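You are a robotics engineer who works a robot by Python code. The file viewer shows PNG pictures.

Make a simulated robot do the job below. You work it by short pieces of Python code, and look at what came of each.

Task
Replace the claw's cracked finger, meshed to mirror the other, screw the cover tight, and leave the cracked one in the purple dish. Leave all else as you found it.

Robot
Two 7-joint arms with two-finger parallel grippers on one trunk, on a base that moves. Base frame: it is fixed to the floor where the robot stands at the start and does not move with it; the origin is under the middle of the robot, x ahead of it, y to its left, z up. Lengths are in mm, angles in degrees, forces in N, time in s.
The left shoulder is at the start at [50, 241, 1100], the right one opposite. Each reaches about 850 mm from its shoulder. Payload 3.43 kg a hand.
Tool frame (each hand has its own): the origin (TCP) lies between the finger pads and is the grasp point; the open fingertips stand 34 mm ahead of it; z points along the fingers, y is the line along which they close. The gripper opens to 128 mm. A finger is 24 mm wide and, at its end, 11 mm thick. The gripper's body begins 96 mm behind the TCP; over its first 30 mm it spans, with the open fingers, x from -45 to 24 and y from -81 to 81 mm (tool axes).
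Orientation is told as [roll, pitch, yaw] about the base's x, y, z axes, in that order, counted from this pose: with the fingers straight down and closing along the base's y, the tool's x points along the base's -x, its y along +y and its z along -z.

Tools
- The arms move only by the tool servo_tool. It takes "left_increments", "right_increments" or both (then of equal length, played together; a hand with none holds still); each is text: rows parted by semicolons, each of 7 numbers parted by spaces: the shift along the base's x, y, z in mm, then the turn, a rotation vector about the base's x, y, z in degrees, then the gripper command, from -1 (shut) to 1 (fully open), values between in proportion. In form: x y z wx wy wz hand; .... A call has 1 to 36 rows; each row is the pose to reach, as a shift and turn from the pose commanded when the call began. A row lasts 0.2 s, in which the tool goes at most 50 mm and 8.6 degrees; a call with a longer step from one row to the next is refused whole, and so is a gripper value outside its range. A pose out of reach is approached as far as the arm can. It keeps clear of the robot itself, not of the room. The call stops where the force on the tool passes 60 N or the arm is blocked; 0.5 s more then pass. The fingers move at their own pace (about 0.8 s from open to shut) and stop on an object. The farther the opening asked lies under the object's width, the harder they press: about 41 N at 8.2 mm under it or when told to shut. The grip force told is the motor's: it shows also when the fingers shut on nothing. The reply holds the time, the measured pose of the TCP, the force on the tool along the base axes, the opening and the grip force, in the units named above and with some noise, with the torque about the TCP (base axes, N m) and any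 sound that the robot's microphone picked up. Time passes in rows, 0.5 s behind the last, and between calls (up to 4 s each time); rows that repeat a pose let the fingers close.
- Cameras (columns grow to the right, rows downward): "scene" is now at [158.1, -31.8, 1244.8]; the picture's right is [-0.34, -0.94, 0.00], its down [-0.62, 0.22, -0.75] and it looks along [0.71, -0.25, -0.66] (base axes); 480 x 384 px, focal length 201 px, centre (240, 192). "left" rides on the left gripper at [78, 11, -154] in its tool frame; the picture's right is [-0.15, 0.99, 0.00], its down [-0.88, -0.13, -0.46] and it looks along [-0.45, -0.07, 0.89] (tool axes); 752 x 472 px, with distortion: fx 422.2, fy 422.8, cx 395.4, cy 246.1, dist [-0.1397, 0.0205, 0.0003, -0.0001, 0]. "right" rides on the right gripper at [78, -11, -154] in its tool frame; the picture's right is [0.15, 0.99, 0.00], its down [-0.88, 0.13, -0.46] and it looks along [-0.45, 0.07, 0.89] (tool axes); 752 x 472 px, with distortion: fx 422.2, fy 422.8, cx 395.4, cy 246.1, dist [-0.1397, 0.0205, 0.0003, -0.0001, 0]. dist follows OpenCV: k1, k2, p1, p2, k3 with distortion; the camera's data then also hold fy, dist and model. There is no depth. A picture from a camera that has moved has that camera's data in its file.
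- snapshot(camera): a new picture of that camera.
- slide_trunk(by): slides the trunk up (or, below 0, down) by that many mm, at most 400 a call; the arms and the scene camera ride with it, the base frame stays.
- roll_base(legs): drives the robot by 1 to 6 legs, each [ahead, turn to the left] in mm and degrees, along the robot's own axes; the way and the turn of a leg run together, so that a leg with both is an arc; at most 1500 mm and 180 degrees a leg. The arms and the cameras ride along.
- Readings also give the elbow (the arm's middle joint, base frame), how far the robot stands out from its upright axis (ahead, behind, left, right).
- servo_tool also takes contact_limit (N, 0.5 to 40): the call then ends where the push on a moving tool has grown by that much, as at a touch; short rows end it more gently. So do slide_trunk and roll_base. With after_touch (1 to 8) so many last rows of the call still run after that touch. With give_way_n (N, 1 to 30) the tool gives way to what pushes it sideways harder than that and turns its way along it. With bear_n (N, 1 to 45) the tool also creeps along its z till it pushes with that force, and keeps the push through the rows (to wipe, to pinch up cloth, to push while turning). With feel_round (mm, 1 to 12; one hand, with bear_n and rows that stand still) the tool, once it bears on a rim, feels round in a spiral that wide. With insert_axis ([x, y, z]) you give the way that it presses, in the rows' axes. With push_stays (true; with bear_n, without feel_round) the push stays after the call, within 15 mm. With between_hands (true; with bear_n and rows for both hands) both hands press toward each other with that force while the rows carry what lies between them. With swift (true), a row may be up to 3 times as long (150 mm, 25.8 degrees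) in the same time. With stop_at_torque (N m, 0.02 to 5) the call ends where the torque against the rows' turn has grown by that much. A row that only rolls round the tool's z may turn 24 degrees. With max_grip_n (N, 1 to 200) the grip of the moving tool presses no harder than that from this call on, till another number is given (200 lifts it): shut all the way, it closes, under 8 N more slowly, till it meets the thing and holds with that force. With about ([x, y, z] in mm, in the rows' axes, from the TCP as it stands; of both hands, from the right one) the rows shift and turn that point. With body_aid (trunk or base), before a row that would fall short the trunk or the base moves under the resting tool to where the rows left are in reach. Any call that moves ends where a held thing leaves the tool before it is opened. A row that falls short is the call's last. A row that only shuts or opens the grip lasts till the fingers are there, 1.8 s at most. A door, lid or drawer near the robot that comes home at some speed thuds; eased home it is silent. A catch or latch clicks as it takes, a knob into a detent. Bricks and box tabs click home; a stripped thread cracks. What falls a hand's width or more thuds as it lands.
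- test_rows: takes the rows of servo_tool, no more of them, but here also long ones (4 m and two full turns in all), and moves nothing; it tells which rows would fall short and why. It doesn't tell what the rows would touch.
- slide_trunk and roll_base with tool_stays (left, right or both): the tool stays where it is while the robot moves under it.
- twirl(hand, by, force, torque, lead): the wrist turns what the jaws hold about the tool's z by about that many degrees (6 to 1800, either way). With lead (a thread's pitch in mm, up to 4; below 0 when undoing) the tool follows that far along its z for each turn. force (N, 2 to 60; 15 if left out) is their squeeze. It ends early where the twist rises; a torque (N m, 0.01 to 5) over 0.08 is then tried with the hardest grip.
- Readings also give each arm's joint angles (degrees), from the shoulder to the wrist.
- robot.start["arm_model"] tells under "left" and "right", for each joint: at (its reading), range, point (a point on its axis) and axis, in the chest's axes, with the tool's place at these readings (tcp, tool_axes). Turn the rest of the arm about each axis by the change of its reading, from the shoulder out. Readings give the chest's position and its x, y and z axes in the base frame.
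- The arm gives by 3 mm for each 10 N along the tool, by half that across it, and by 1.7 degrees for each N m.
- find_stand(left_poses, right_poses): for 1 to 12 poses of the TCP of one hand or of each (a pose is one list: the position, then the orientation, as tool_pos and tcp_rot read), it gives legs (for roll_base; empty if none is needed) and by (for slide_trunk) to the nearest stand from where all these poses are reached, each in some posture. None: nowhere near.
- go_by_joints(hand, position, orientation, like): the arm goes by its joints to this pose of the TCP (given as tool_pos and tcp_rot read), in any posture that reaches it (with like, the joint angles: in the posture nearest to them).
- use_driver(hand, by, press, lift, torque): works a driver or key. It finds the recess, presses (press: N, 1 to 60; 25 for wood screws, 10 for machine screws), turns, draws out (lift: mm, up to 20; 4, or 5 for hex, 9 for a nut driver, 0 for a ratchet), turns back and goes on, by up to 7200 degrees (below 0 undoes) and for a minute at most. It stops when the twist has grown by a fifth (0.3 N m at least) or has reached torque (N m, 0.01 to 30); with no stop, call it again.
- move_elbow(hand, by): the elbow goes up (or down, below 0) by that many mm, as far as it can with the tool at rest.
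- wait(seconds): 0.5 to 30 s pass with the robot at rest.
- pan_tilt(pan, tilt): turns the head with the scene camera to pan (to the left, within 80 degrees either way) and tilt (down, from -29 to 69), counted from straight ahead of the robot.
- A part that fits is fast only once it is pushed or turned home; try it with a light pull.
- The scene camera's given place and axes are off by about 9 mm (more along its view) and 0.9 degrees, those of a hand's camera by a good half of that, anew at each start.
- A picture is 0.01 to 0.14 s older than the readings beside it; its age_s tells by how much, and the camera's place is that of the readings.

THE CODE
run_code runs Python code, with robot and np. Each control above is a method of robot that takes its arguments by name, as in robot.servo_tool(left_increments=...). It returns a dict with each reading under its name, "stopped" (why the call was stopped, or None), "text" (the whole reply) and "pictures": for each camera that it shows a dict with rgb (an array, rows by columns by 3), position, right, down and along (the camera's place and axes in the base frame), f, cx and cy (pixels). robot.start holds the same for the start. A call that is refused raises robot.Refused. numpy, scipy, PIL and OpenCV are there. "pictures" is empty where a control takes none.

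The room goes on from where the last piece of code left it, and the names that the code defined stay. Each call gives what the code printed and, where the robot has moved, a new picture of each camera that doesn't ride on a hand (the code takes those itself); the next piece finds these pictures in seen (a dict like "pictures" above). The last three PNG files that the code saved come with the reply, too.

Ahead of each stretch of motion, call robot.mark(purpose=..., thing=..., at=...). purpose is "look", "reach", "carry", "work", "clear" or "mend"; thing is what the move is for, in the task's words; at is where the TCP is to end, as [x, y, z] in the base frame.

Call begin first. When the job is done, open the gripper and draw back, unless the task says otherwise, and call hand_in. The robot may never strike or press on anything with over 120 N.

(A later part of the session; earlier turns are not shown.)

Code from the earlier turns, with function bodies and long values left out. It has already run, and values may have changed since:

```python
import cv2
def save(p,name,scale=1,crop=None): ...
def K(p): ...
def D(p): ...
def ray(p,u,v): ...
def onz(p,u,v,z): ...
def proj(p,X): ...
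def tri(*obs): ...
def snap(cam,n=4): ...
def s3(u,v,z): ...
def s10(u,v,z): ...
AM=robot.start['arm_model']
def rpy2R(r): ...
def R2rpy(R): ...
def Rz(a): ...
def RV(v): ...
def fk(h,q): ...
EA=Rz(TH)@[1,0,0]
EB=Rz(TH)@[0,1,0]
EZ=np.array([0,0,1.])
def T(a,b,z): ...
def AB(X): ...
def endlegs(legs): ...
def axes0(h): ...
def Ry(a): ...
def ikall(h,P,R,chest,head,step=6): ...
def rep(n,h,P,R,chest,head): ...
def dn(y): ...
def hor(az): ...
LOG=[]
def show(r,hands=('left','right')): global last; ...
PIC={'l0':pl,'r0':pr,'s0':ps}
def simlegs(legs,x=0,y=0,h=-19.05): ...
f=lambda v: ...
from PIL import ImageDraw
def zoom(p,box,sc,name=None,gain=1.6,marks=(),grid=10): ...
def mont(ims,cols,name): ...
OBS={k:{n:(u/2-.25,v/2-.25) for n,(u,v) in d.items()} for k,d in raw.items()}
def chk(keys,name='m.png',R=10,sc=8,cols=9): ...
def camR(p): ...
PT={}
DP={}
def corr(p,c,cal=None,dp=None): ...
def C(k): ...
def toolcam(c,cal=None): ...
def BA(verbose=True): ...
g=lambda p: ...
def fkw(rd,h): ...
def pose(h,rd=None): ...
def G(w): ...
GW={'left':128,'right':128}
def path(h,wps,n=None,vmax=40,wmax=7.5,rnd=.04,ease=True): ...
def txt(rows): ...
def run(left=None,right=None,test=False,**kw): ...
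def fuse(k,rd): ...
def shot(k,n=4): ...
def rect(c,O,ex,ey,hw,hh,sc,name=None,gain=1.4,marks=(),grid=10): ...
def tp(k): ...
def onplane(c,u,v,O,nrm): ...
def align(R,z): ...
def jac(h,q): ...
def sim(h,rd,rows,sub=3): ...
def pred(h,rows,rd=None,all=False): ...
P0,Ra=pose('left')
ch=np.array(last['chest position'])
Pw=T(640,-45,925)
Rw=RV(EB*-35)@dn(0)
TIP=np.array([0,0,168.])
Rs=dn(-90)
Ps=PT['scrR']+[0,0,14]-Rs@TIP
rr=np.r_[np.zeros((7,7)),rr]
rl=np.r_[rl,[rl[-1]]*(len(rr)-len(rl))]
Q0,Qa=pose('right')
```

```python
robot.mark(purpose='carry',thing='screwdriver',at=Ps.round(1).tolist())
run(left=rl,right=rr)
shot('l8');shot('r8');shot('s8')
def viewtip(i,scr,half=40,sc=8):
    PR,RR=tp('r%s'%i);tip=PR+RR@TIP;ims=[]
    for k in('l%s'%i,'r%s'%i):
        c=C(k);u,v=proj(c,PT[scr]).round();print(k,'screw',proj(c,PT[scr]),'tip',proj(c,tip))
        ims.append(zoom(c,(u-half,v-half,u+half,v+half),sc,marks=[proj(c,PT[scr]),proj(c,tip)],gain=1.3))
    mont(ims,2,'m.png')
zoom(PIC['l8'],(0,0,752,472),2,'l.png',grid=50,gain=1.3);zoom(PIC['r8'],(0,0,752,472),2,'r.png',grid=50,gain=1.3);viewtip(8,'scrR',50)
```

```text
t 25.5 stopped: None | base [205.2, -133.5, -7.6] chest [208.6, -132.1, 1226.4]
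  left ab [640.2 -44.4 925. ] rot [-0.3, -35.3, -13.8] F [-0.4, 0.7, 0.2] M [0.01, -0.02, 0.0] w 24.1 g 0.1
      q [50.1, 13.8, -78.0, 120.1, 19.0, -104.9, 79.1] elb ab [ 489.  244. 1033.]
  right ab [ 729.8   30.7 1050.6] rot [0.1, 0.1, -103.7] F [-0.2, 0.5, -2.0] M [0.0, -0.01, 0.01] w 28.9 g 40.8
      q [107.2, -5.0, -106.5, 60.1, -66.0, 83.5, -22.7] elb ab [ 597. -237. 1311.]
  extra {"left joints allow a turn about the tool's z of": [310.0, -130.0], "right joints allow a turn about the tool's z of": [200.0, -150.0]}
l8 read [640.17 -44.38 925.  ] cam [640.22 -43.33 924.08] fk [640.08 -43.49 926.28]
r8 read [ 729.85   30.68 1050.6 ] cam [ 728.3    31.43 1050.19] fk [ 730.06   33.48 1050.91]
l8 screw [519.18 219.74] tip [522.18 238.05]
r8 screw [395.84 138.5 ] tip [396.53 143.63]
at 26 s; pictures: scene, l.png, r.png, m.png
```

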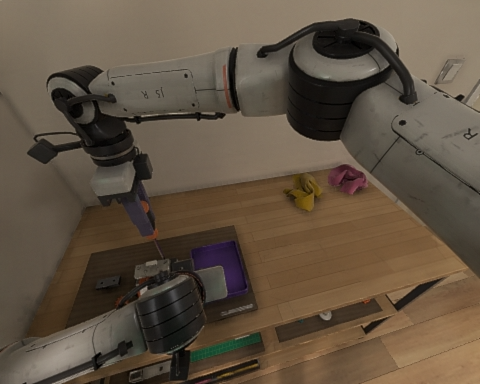

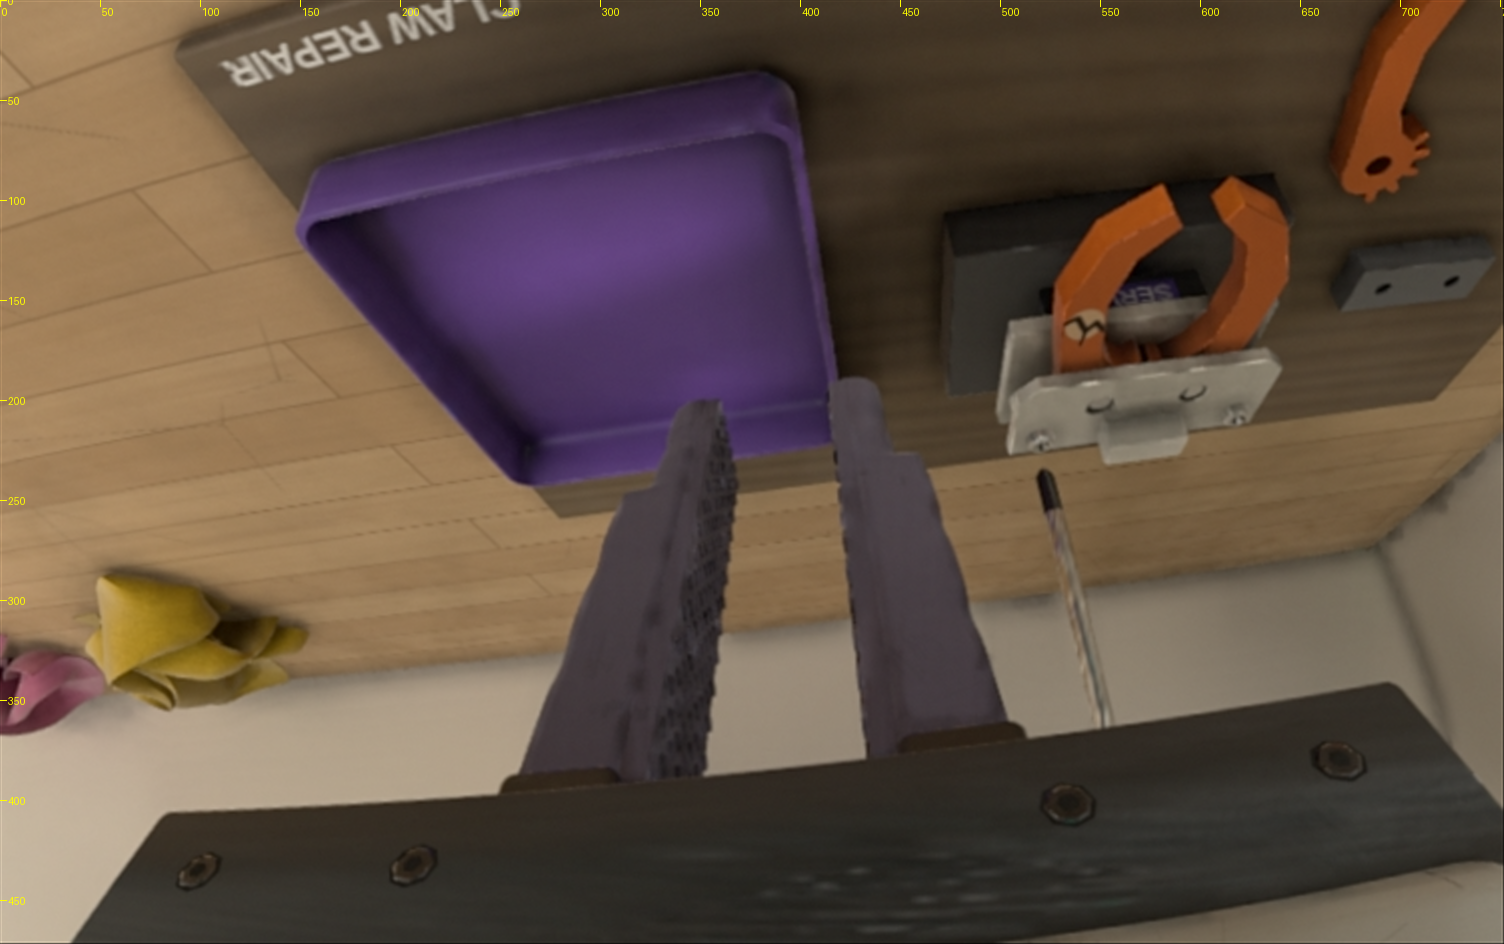

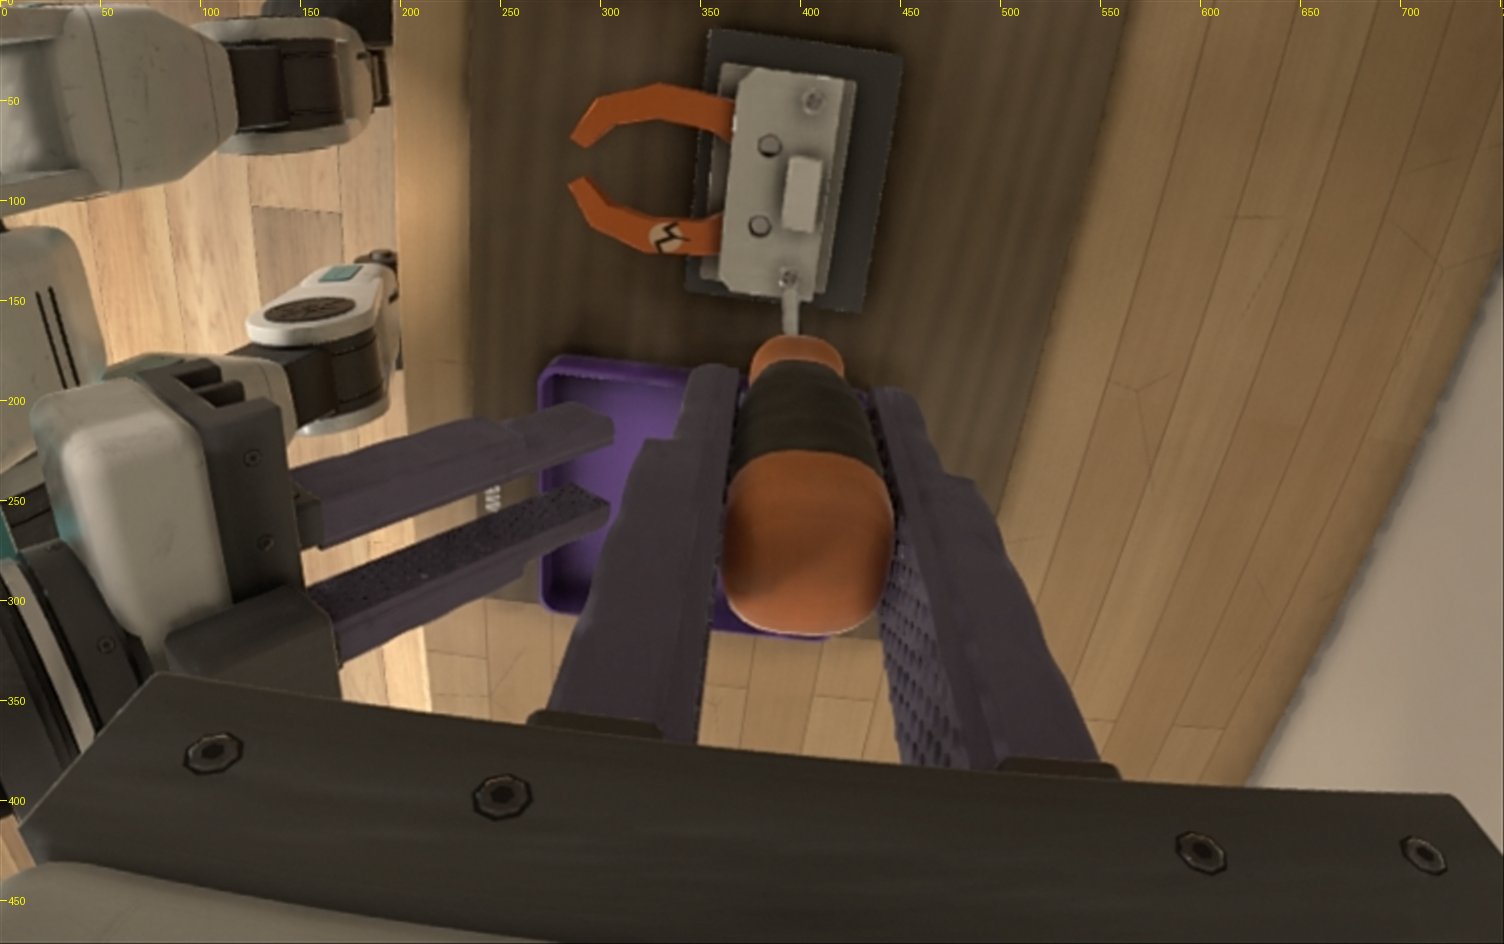

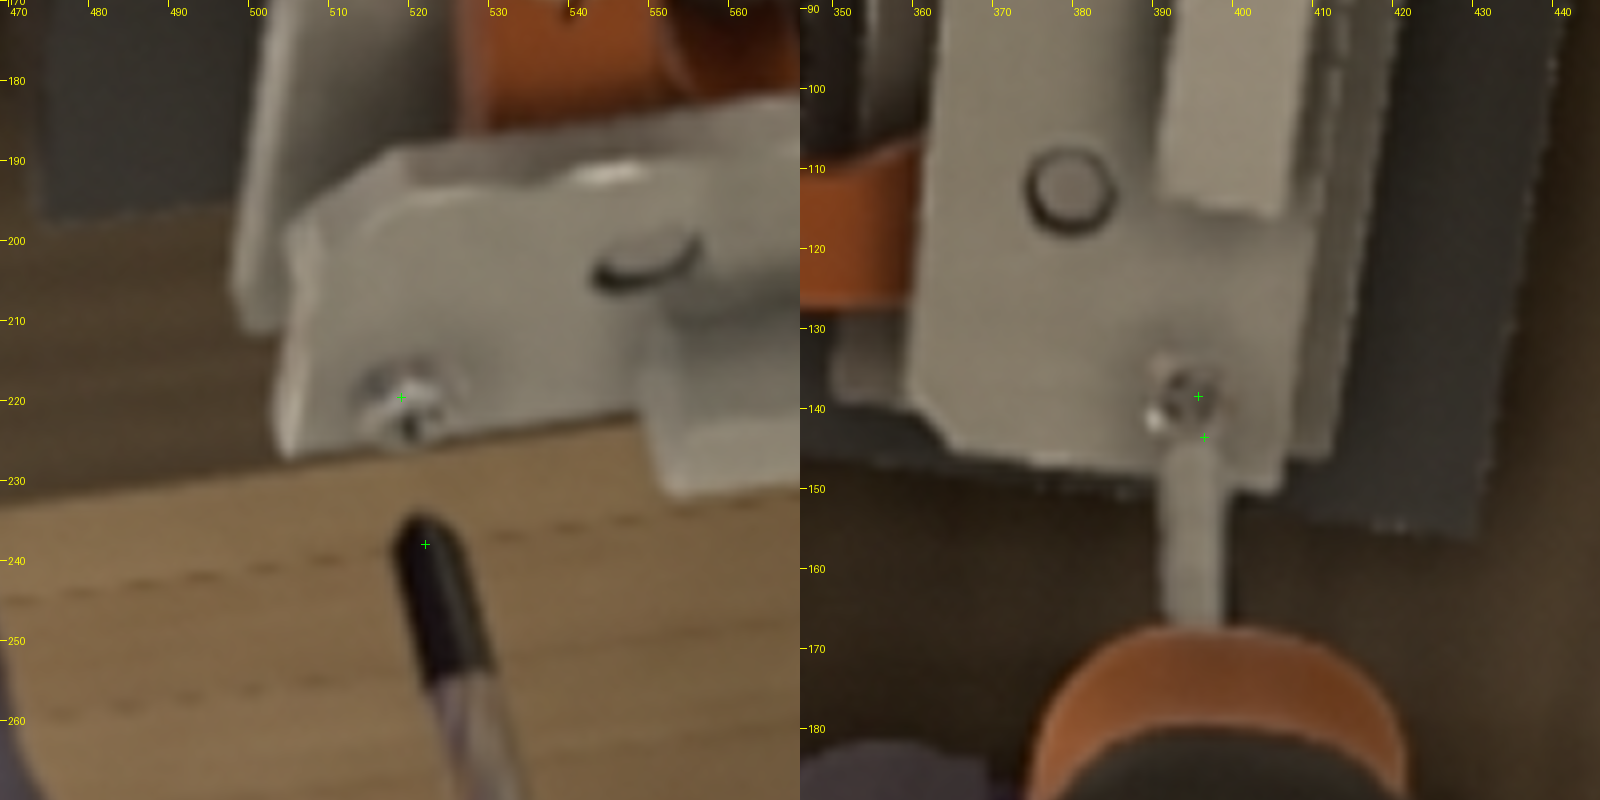

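```python
OBS['l8']=dict(pinR=(549.8,202.2),pinL=(596.2,196),scrR=(520.2,223.3),scrL=(619,210.6),crack=(542.5,162.3),nhole=(689,82.8),restR=(691.5,143.8),restL=(725.7,140.2),mBR=(280.3,259),cBR=(504.8,227.4))
OBS['r8']=dict(pinR=(379.8,112.9),pinL=(384.6,72.6),scrR=(394.5,138.3),scrL=(407,50.3),crack=(333,118.3),cBR=(406,150.3))
chk(['l8','r8']);BA()
X,e=tri((C('l8'),521.2,234.6),(C('r8'),394.8,144));PR,RR=tp('r8')
print(AB(X),e,RR.T@(X-PR-DP['r8'][:3]),AB(X-PT['scrR']))
for uv in((526.5,254.5),(552,360)):
    Y=onplane(C('l8'),*uv,X,EA);print(AB(Y),RR.T@(Y-PR-DP['r8'][:3]))
```

```text
l0 [ 0.11  0.    0.24  0.01 -0.04 -0.04] rms 0.39 {}
l1 [-0.05  0.09  0.11 -0.02  0.01  0.02] rms 0.41 {}
l2 [ 0.57 -0.2   0.16 -0.06 -0.08  0.06] rms 0.46 {'scrR': [-0.1, 1.1], 'mFL': [-1.3, -0.1], 'mFR': [0.1, 1.1]}
l3 [-0.49  0.45 -0.25  0.04  0.05 -0.01] rms 0.26 {}
r3 [-0.04  0.2   0.    0.03  0.    0.01] rms 0.63 {'mFL': [0.2, 2.3]}
r0 [ 0.14 -0.03  0.07 -0.   -0.03 -0.01] rms 0.14 {}
l4 [-0.19  0.11  0.06 -0.01 -0.    0.02] rms 0.86 {'pinR': [0.1, -1.1], 'cBR': [0.0, 2.8]}
l5 [ 0.18 -0.54 -0.16 -0.01 -0.   -0.02] rms 0.52 {}
l8 [-0.55 -0.19 -0.21  0.02  0.08 -0.01] rms 0.39 {}
r8 [ 0.28  0.09 -0.03  0.01 -0.03 -0.  ] rms 0.18 {}
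fing l [ 0.52 -0.35  0.19 -0.   -0.13  0.1  -0.44  0.66]
fing r [-0.03  0.04 -0.03  0.02  0.04  0.32 -0.35 -0.43]
{'l': array([ 3.23, -3.12,  0.23, -0.22, -0.06,  0.15]), 'r': array([-2.91, -0.65,  5.22, -0.23,  0.21,  0.62]), 's': array([-0., -0., -0., -0.,  0.,  0.])} {'l': array([0.44, 0.5 , 0.42, 0.13, 0.1 , 0.08]), 'r': array([0.44, 0.45, 0.43, 0.11, 0.1 , 0.09]), 's': array([5. , 5. , 8. , 0.6, 0.6, 0.6])} halfw 11.585563453212329
cBL [738.32 108.48 867.27] [0.36 0.35 0.56]
cBR [739.16  24.59 867.27] [0.33 0.32 0.53]
crack [678.8   41.43 862.43] [0.33 0.3  0.51]
mBR [ 860.55 -181.22  803.54] [1.02 1.   1.03]
mFL [579.2  275.35 803.54] [0.75 0.84 1.04]
mFR [ 581.95 -183.38  803.43] [0.7  0.85 1.04]
nhole [675.55 149.89 816.18] [0.5  0.4  0.67]
pinL [714.75  81.33 866.99] [0.34 0.32 0.53]
pinR [714.71  51.18 867.05] [0.33 0.31 0.51]
restL [738.52 211.3  817.31] [0.54 0.48 0.71]
restR [738.76 181.39 817.25] [0.51 0.45 0.7 ]
scrL [728.56  99.38 870.99] [0.39 0.37 0.58]
scrR [728.81  33.42 870.89] [0.36 0.34 0.55]
tip [833.4  -88.66 810.82] [1.27 1.41 2.08]
[728.99  31.75 879.75] [0.34 0.34] [ -0.76  -0.93 170.79] [ 0.17 -1.67  8.86]
[728.99  32.31 893.91] [ -0.16  -0.91 156.63]
[728.99  32.73 960.23] [ 0.45 -0.81 90.31]
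at 26 s; pictures: m.png
```

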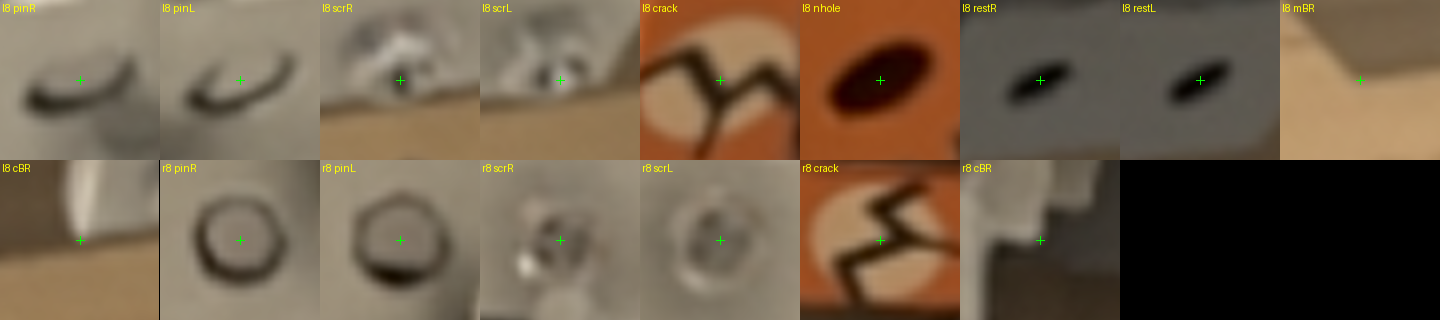

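```python
del OBS['l4']['cBR']
TIP=np.array([-.5,-.9,171.])
def rel(h,d,n=2,w=None,rv=(0,0,0)):
    w=GW[h] if w is None else w
    return np.array([[*(np.array(d)*i/n),*(np.array(rv)*i/n),w] for i in range(1,n+1)])
d=T(-.1,1.4,-4)
robot.mark(purpose='work',thing="cover's right screw",at=(pose('right')[0]+d).round(1).tolist())
run(right=rel('right',d,1))
r=robot.use_driver(hand='right',by=-900,press=10,lift=4);show(r,['right']);print(r['text'][:600])
shot('l9');shot('r9');viewtip(9,'scrR',50);zoom(PIC['l9'],(450,60,752,300),4,'l.png',grid=50,gain=1.3)
```

```text
t 26.1 stopped: None | base [205.2, -133.5, -7.6] chest [208.7, -132.0, 1226.4]
  right ab [ 730.2   34.  1047.8] rot [0.1, 0.1, -103.7] F [0.5, 0.8, 0.6] M [-0.01, 0.03, 0.0] w 28.9 g 41.5
      q [106.8, -5.4, -106.7, 59.6, -66.2, 83.3, -22.8] elb ab [ 598. -235. 1306.]
  extra {"right joints allow a turn about the tool's z of": [200.0, -150.0]}
t 83.5 stopped: None | base [205.1, -133.5, -7.6] chest [207.5, -133.4, 1226.6]
  right ab [ 726.8   32.  1045.5] rot [0.4, 0.1, -2.7] F [-0.6, -0.3, 0.0] M [-0.01, 0.04, 0.0] w 29.3 g 40.9
      q [98.4, -3.5, -92.3, 60.4, -81.0, 91.4, -121.2] elb ab [ 607. -244. 1273.]
  extra {'turned': -838.0}
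clock: 83.5
left_tool_pos: [611.5, -195.7, 925.2]
left_tcp_rot: [-0.2, -34.9, -13.9]
left_ft_force: [-0.1, -0.1, -0.9]
left_wrist_torque: [0.01, 0.01, -0.01]
left_grip_width: 24.1
left_grasp_force: 0.1
left_joint angles: [50.1, 13.8, -77.8, 119.7, 19.4, -104.9, 78.8]
left_elbow: [530.5, 121.6, 1033.1]
right_tool_pos: [713.5, -142.3, 1045.5]
right_tcp_rot: [0.4, 0.1, -2.7]
right_ft_force: [-0.6, -0.3, 0.0]
right_wrist_torque: [-0.01, 0.04, 0.0]
right_grip_width: 29.3
right_grasp_force: 40.9
right_joint angles: [98.4, -3.5, -92.3, 60.4, -81.0, 91.4, -121.2]
right_elbow: [531.0, -381.8, 1272.8]
t
l9 read [640.53 -44.19 925.2 ] cam [639.82 -45.27 924.03] fk [640.24 -43.97 925.15]
r9 read [ 726.85   32.   1045.5 ] cam [ 728.42   31.13 1045.94] fk [ 728.45   32.41 1046.79]
l9 screw [520.72 222.42] tip [520.25 227.7 ]
r9 screw [396.29 143.21] tip [395.01 143.05]
at 83 s; pictures: scene, m.png, l.png
```

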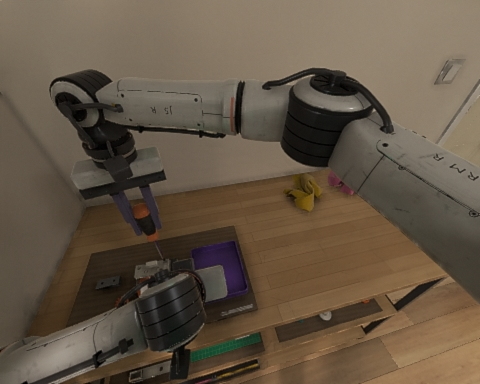

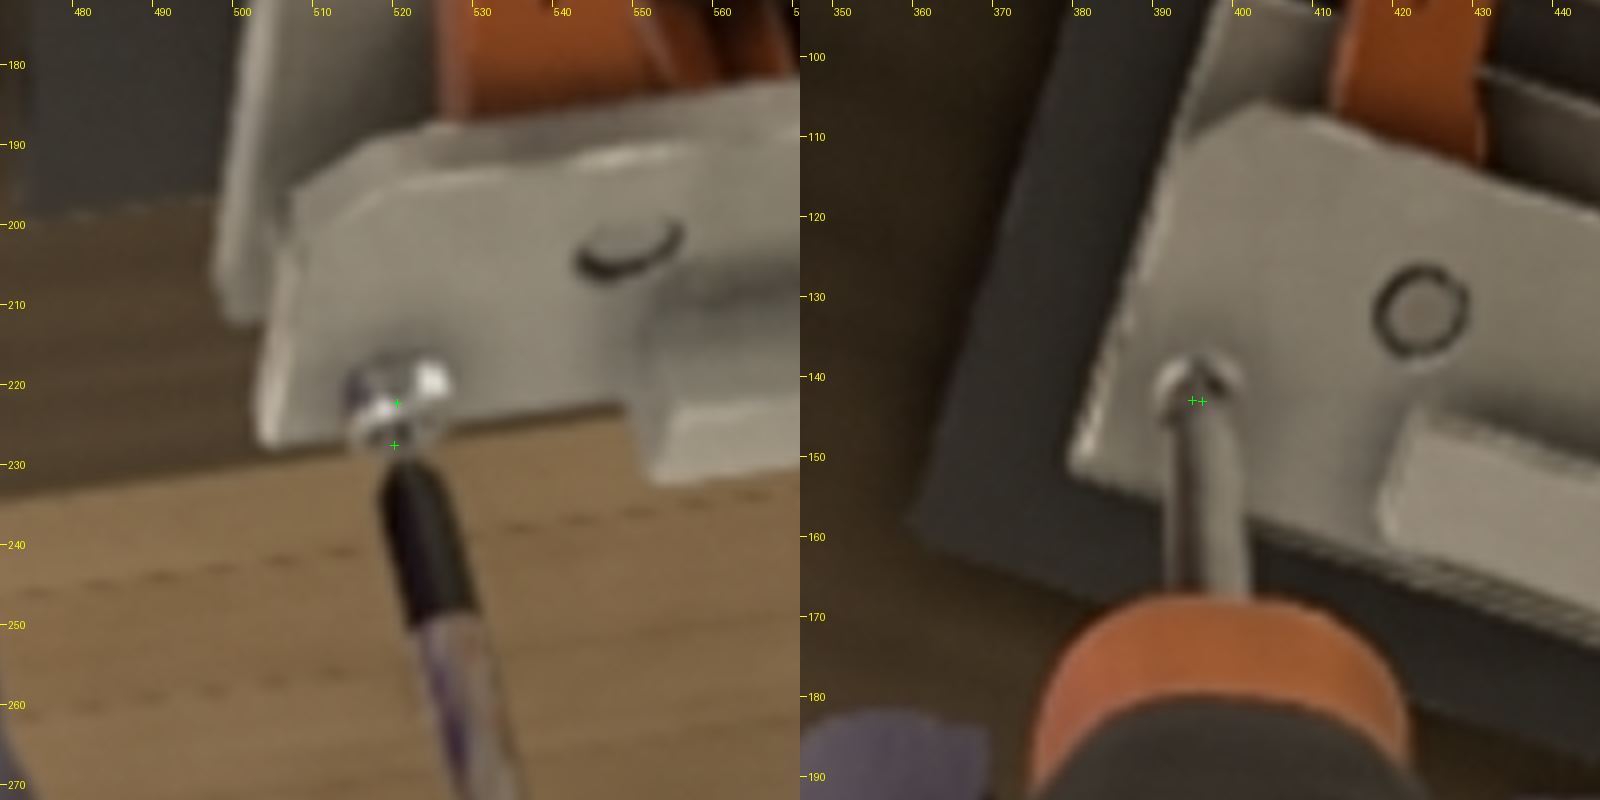

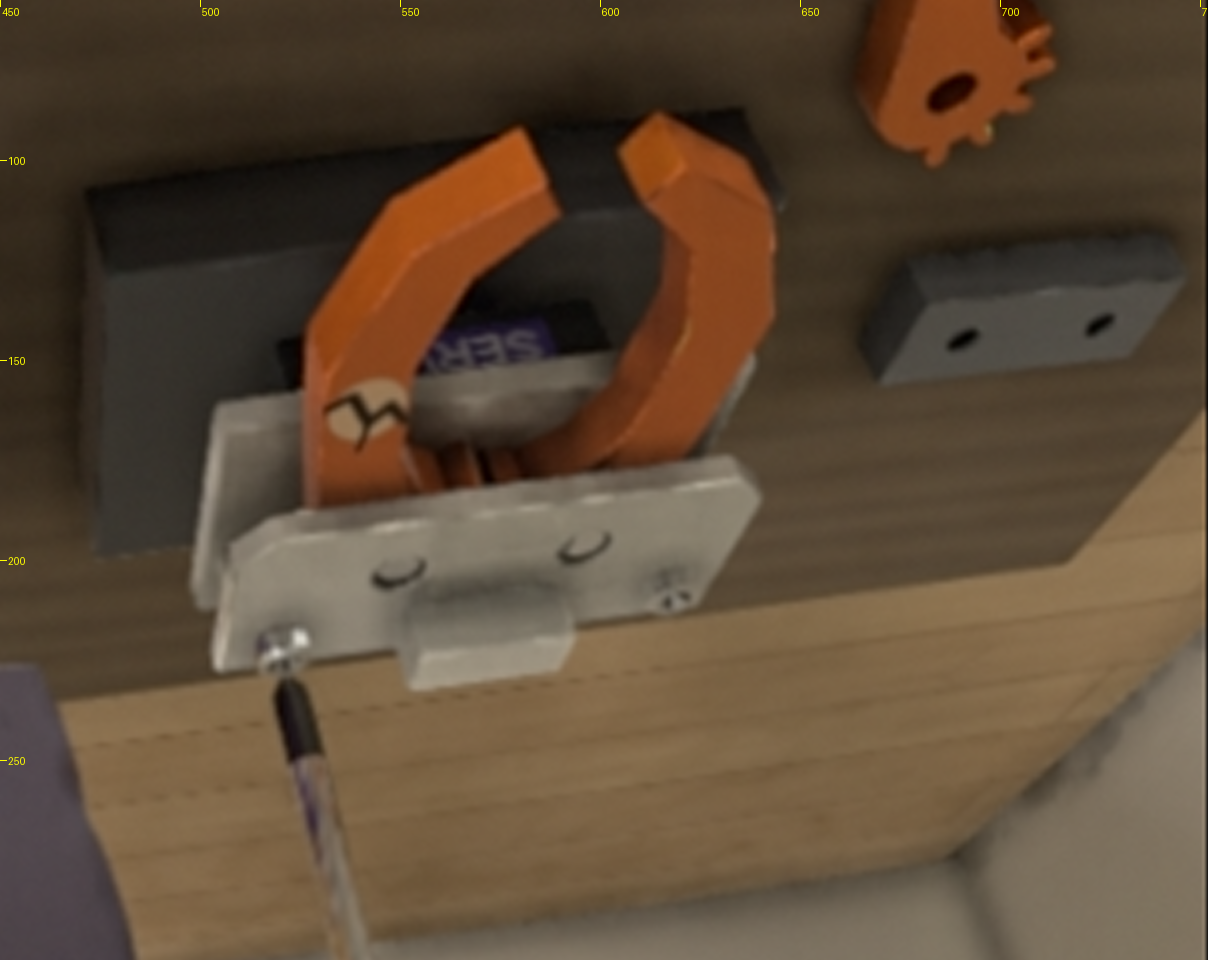

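```python
print(r['text'][600:])
def side(keys,scr,name='m.png'):
    ims=[]
    ref=g(PIC['l8']);box=(slice(150,235),slice(530,600))
    for k in keys:
        W=np.eye(2,3,dtype=np.float32)
        sh=cv2.phaseCorrelate(ref[90:215,500:650],g(PIC[k])[90:215,500:650],cv2.createHanningWindow((150,125),cv2.CV_32F))[0]
        c=dict(C('l8'));c['rgb']=cv2.warpAffine(PIC[k]['rgb'].astype(np.float32),np.float32([[1,0,-sh[0]],[0,1,-sh[1]]]),(752,472),flags=cv2.INTER_CUBIC)
        im=rect(c,PT[scr]+[0,0,4],-EB,-EZ,12,18,14,gain=1.3,grid=4);ImageDraw.Draw(im).text((30,30),k+' %.1f %.1f'%sh,fill='red');ims.append(im)
    mont(ims,min(len(ims),5),name)
r=robot.use_driver(hand='right',by=-1080,press=10,lift=4);show(r,['right']);print(r['text'][600:])
shot('l10');shot('r10');side(['l8','l9','l10'],'scrR','l.png');viewtip(10,'scrR',40)
```

```text
runk travel left (down, up): [-397.0, 4.0]
robot x, y, heading: [205.1, -133.5, -7.6]
stands out: [551.0, 280.0, 358.0, 295.0]
chest position: [207.5, -133.4, 1226.6]
chest axes: [[0.9908, -0.1351, 0.0], [0.1351, 0.9908, 0.0001], [0.0, -0.0001, 1.0]]
head pan, tilt: [-19.8, 41.4]
turned: -838.0
t 130.2 stopped: None | base [205.2, -133.5, -7.6] chest [207.5, -133.0, 1226.4]
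  right ab [ 728.6   32.5 1048.4] rot [-0.1, 0.0, -22.0] F [-0.1, 0.2, -1.0] M [-0.05, 0.0, -0.02] w 29.2 g 41.0
      q [97.0, -4.0, -89.3, 60.0, -84.2, 93.7, -101.5] elb ab [ 605. -243. 1263.]
  extra {'turned': -913.0}

trunk travel left (down, up): [-397.0, 4.0]
robot x, y, heading: [205.2, -133.5, -7.6]
stands out: [551.0, 280.0, 358.0, 295.0]
chest position: [207.5, -133.0, 1226.4]
chest axes: [[0.9908, -0.1352, -0.0001], [0.1352, 0.9908, 0.0001], [0.0001, -0.0001, 1.0]]
head pan, tilt: [-19.8, 41.4]
turned: -913.0
l10 read [640.55 -44.28 925.1 ] cam [639.83 -45.37 924.02] fk [640.07 -44.37 926.37]
r10 read [ 728.57   32.53 1048.4 ] cam [ 728.38   33.48 1048.93] fk [ 728.08   33.76 1049.36]
l10 screw [520.89 221.94] tip [521.21 231.69]
r10 screw [396.7  140.68] tip [395.01 143.05]
at 130 s; pictures: scene, l.png, m.png
```

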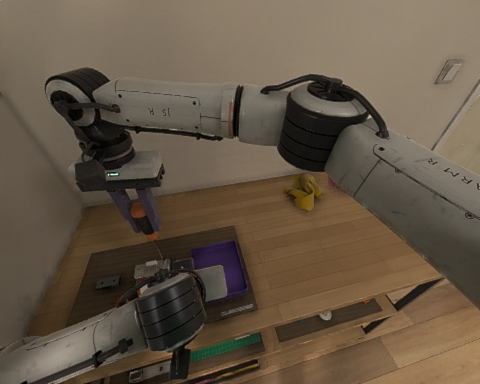

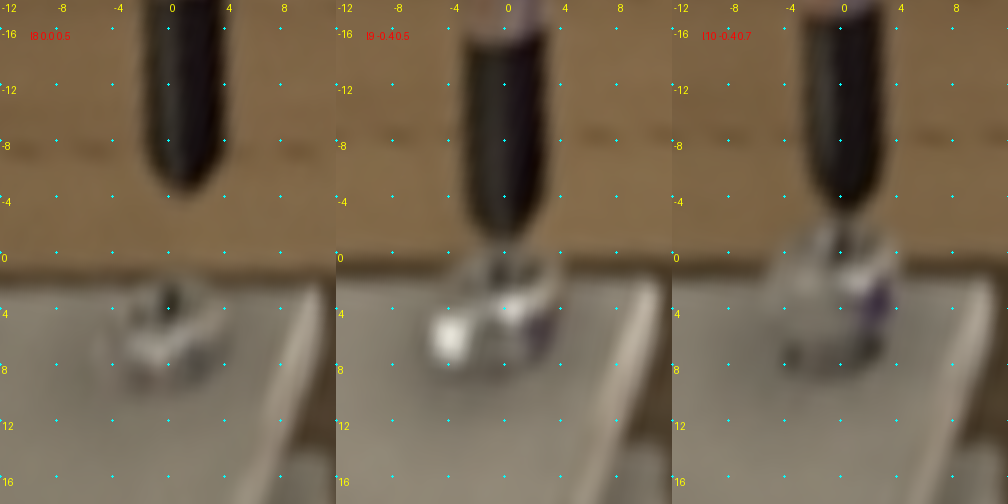

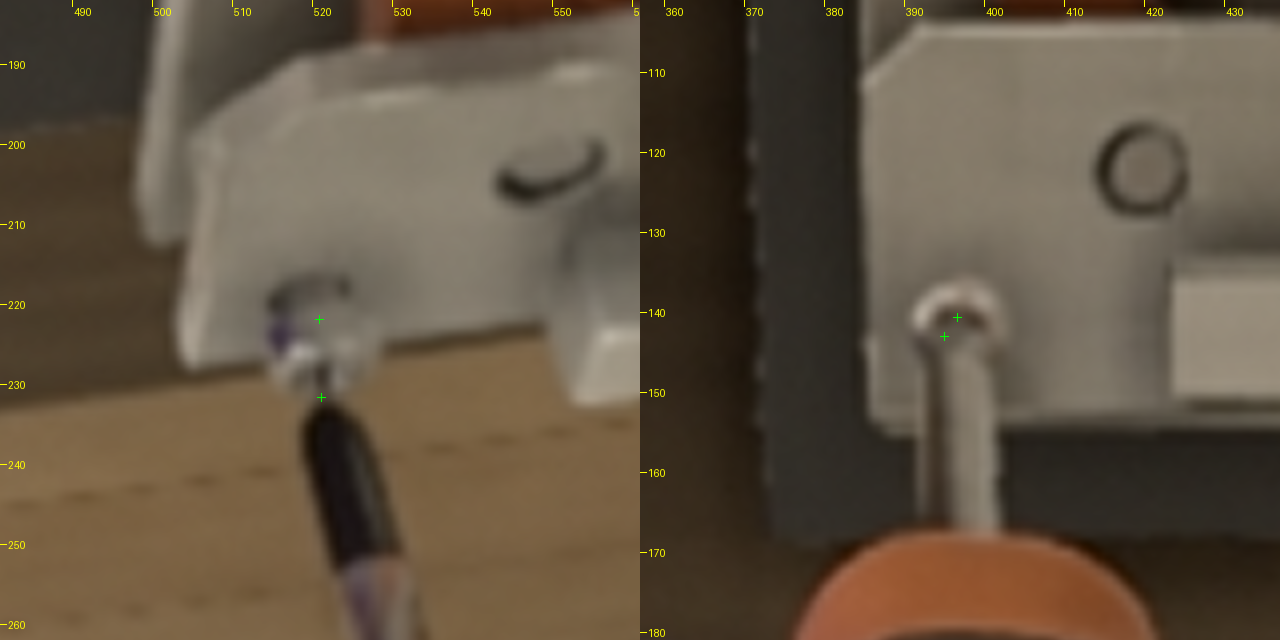

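```python
r=robot.use_driver(hand='right',by=-1080,press=10,lift=4);show(r,['right']);print(r['text'][-120:])
shot('l11');shot('r11');side(['l8','l9','l10','l11'],'scrR','l.png');viewtip(11,'scrR',40)
```

```text
t 162.1 stopped: it comes no further out | base [205.1, -133.5, -7.6] chest [207.5, -133.0, 1226.4]
  right ab [ 728.7   32.9 1048.9] rot [-0.1, 0.1, -33.6] F [-1.0, -0.4, 0.0] M [0.01, 0.02, 0.02] w 29.2 g 41.0
      q [96.6, -4.1, -88.6, 59.6, -84.7, 94.2, -90.1] elb ab [ 609. -241. 1262.]
  extra {'turned': -547.0}
351, 0.9908, 0.0001], [0.0, -0.0001, 1.0]]
head pan, tilt: [-19.8, 41.4]
turned: -547.0
stopped: it comes no further out
l11 read [640.55 -44.28 925.2 ] cam [639.82 -45.27 924.03] fk [640.09 -44.32 926.41]
r11 read [ 728.69   32.87 1048.9 ] cam [ 727.44   33.15 1049.23] fk [ 728.46   33.8  1049.63]
l11 screw [520.8  221.87] tip [521.7  231.13]
r11 screw [396.79 141.85] tip [395.01 143.05]
at 162 s; pictures: scene, l.png, m.png
```

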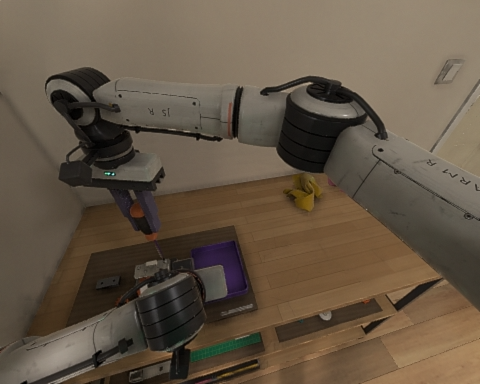

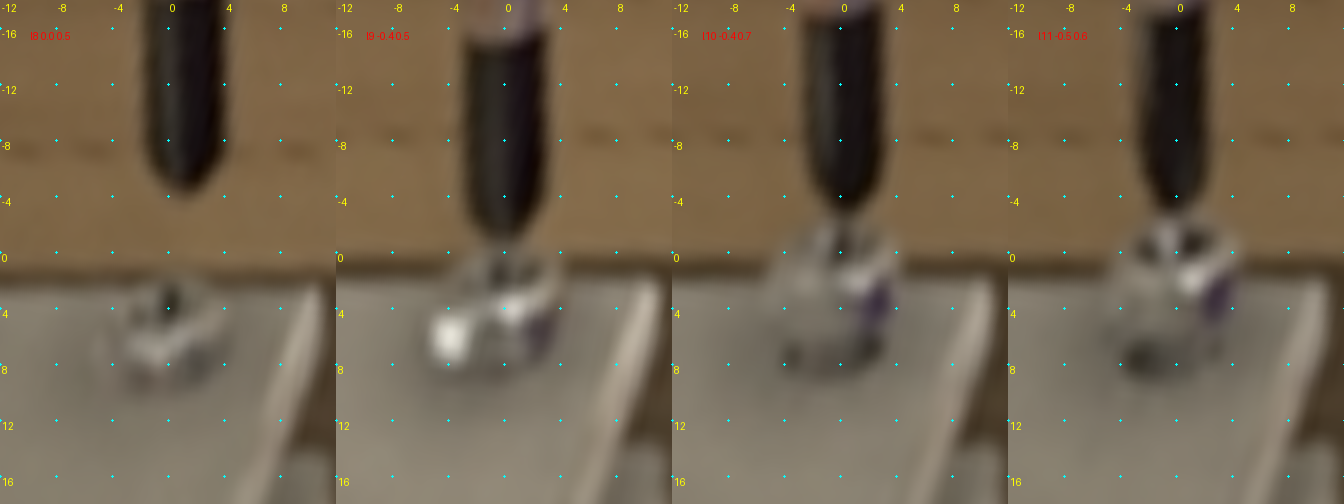

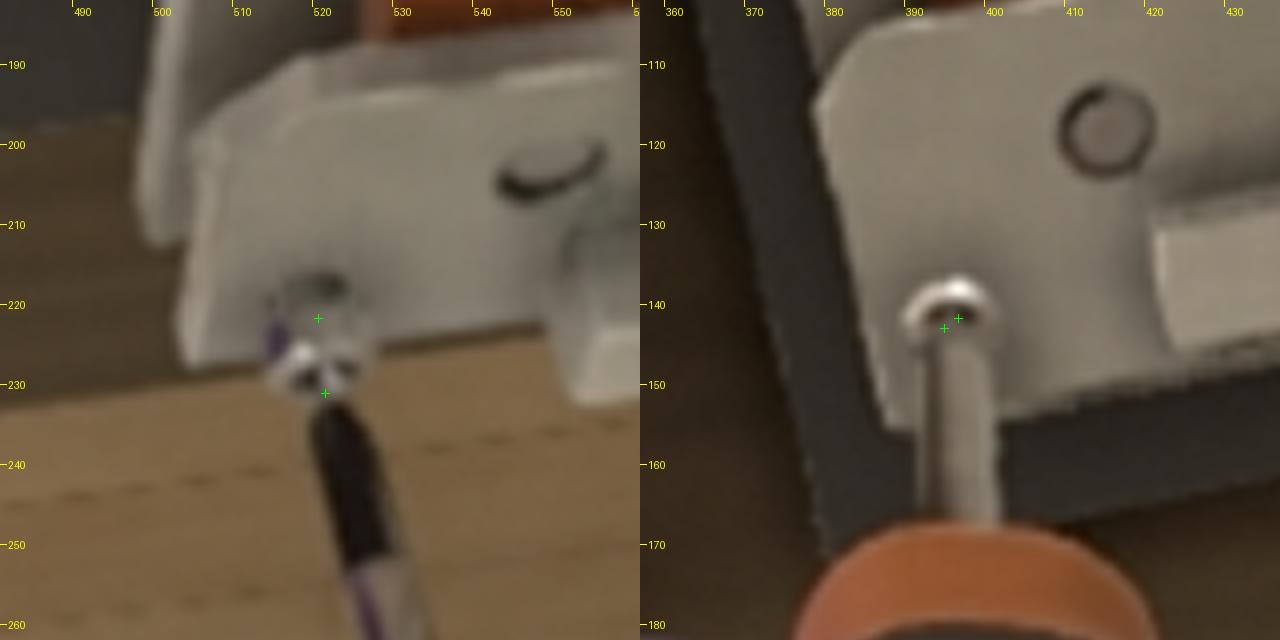

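```python
TIP=np.array([-.5,.6,170.7])
Q0,Qa=pose('right');Ps=PT['scrL']+[0,0,6]-Rs@TIP
rr=path('right',[(Q0+[0,0,16],None,0),(Ps+[0,0,17],Rs,0),(Ps,Rs,0)],vmax=20,wmax=8,rnd=.03)
pred('right',rr)
robot.mark(purpose='carry',thing='screwdriver',at=Ps.round(1).tolist())
run(right=rr)
shot('l12');shot('r12');side(['l12'],'scrL','l.png');viewtip(12,'scrL',40)
```

```text
pred right 13 rows; end [  97.  -21.  -91.   36.  -83.   94.  -27.  573. -156. 1263.] max elbow b -155.0 min margins [71.  2. 56. 33. 80. 19. 82.]
t 164.4 stopped: None | base [205.2, -133.5, -7.6] chest [207.5, -133.0, 1226.4]
  right ab [ 727.6   87.5 1065.4] rot [0.3, 0.1, -92.0] F [0.1, 0.1, -1.2] M [0.0, -0.01, 0.01] w 29.2 g 41.1
      q [99.0, -17.0, -89.3, 41.7, -83.0, 94.8, -36.7] elb ab [ 583. -173. 1270.]
  extra {'right hand out of reach, approached as far as the arm can': "row 10 (row 10: the arm would meet the robot's body; short by 3.0 mm and 3.0 degrees)", "right joints allow a turn about the tool's z of": [70.0, -130.0]}
l12 read [640.55 -44.28 925.  ] cam [639.83 -45.35 923.81] fk [640.4  -44.02 926.02]
r12 read [ 727.63   87.49 1065.4 ] cam [ 727.3    86.67 1064.72] fk [ 727.11   88.44 1065.35]
l12 screw [618.86 209.11] tip [612.39 243.57]
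r12 screw [400.49 122.27] tip [396.96 143.41]
at 164 s; pictures: scene, l.png, m.png
```

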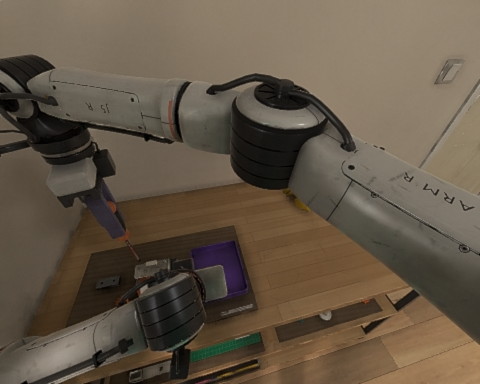

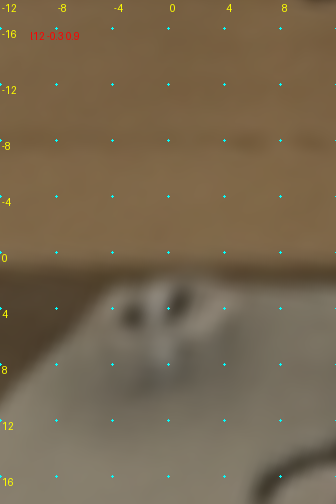

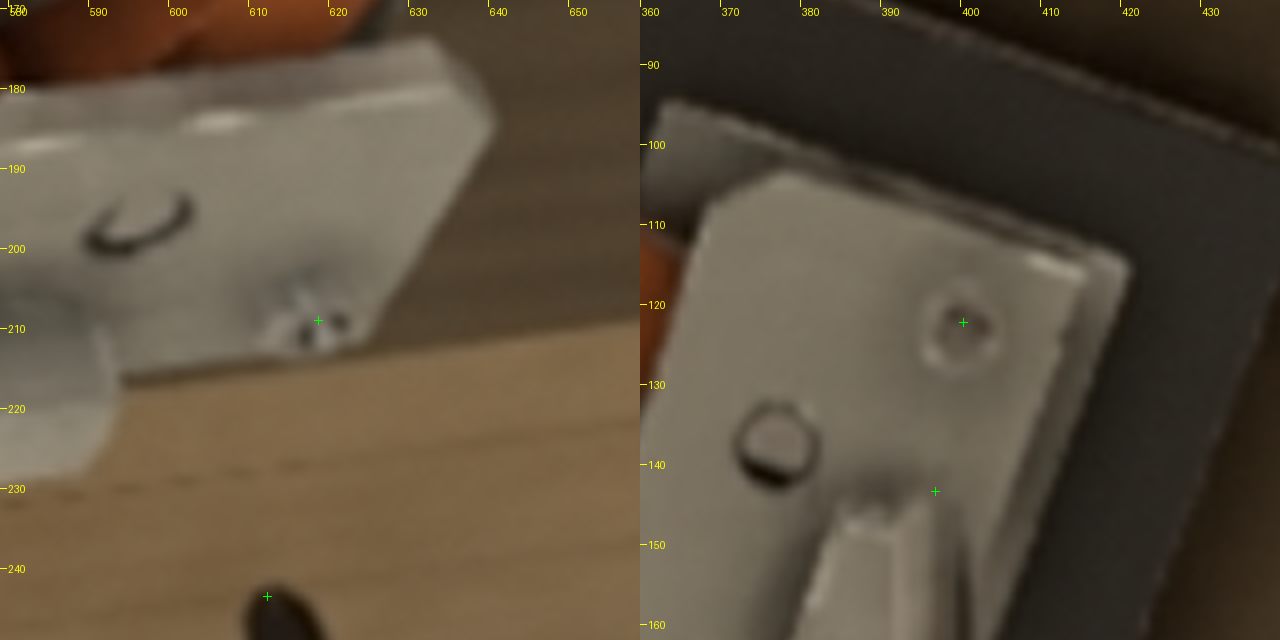

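```python
zoom(PIC['r12'],(0,0,752,472),2,'r.png',grid=50,gain=1.3)
B=np.r_[last['chest position'][:2],0]
for k,uv in(('r8',(196,30)),('r8',(199,135)),('r6',(168,20))):
    for z in(40,120): X=onz(C(k),*uv,z);print(k,z,AB(X),(X-B)@Rz(-7.8))
zoom(PIC['r3'],(0,0,752,200),2,'m.png',grid=50,gain=1.3)
print(robot.find_stand(right_poses=[list(Ps+T(0,12,0))+list(R2rpy(Rs)),list(Ps)+list(R2rpy(dn(0)))])['text'])
for hd in(6,9,12):
    rep('scrL %d'%hd,'right',Ps,Rs,np.array(last['chest position']),-7.8+hd)
```

```text
r8 40 [212.32  71.49  40.  ] [ -5.   152.52  40.  ]
r8 120 [247.05  73.94 120.  ] [ 29.79 151.32 120.  ]
r8 40 [ 213.85 -206.95   40.  ] [ -32.59 -124.56   40.  ]
r8 120 [ 248.48 -185.3   120.  ] [   4.11 -106.65  120.  ]
r6 40 [169.27 145.11  40.  ] [-40.12 230.23  40.  ]
r6 120 [208.78 135.9  120.  ] [ -1.79 216.94 120.  ]
legs: [[0.0, 30.0]]
by: 0.0
scrL 6 right 38
   sw 42 [  77.  -17.  -47.   50.   47. -114.  154.] mg 1 elb [ 593. -145. 1173.]
   sw 60 [  83.  -12.  -62.   50.   65. -108.  159.] mg 7 elb [ 607. -162. 1200.]
   sw 42 [  77.  -17.  -47.   50. -133.  114.  -26.] mg 1 elb [ 593. -145. 1173.]
   sw 60 [  83.  -12.  -62.   50. -115.  108.  -21.] mg 7 elb [ 607. -162. 1200.]
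scrL 9 right 36
   sw 48 [  77.  -10.  -52.   56.   54. -114.  159.] mg 1 elb [ 613. -155. 1172.]
   sw 60 [  82.   -7.  -61.   56.   66. -109.  162.] mg 6 elb [ 623. -167. 1193.]
   sw 48 [  77.  -10.  -52.   56. -126.  114.  -21.] mg 1 elb [ 613. -155. 1172.]
   sw 60 [  82.   -7.  -61.   56. -114.  109.  -18.] mg 6 elb [ 623. -167. 1193.]
scrL 12 right 34
   sw 54 [  78.   -4.  -56.   61.   61. -113.  164.] mg 2 elb [ 633. -164. 1175.]
   sw 60 [  81.   -2.  -61.   61.   67. -110.  165.] mg 5 elb [ 638. -170. 1187.]
   sw 54 [  78.   -4.  -56.   61. -119.  113.  -16.] mg 2 elb [ 633. -164. 1175.]
   sw 60 [  81.   -2.  -61.   61. -113.  110.  -15.] mg 5 elb [ 638. -170. 1187.]
at 164 s; pictures: scene, r.png, m.png
```

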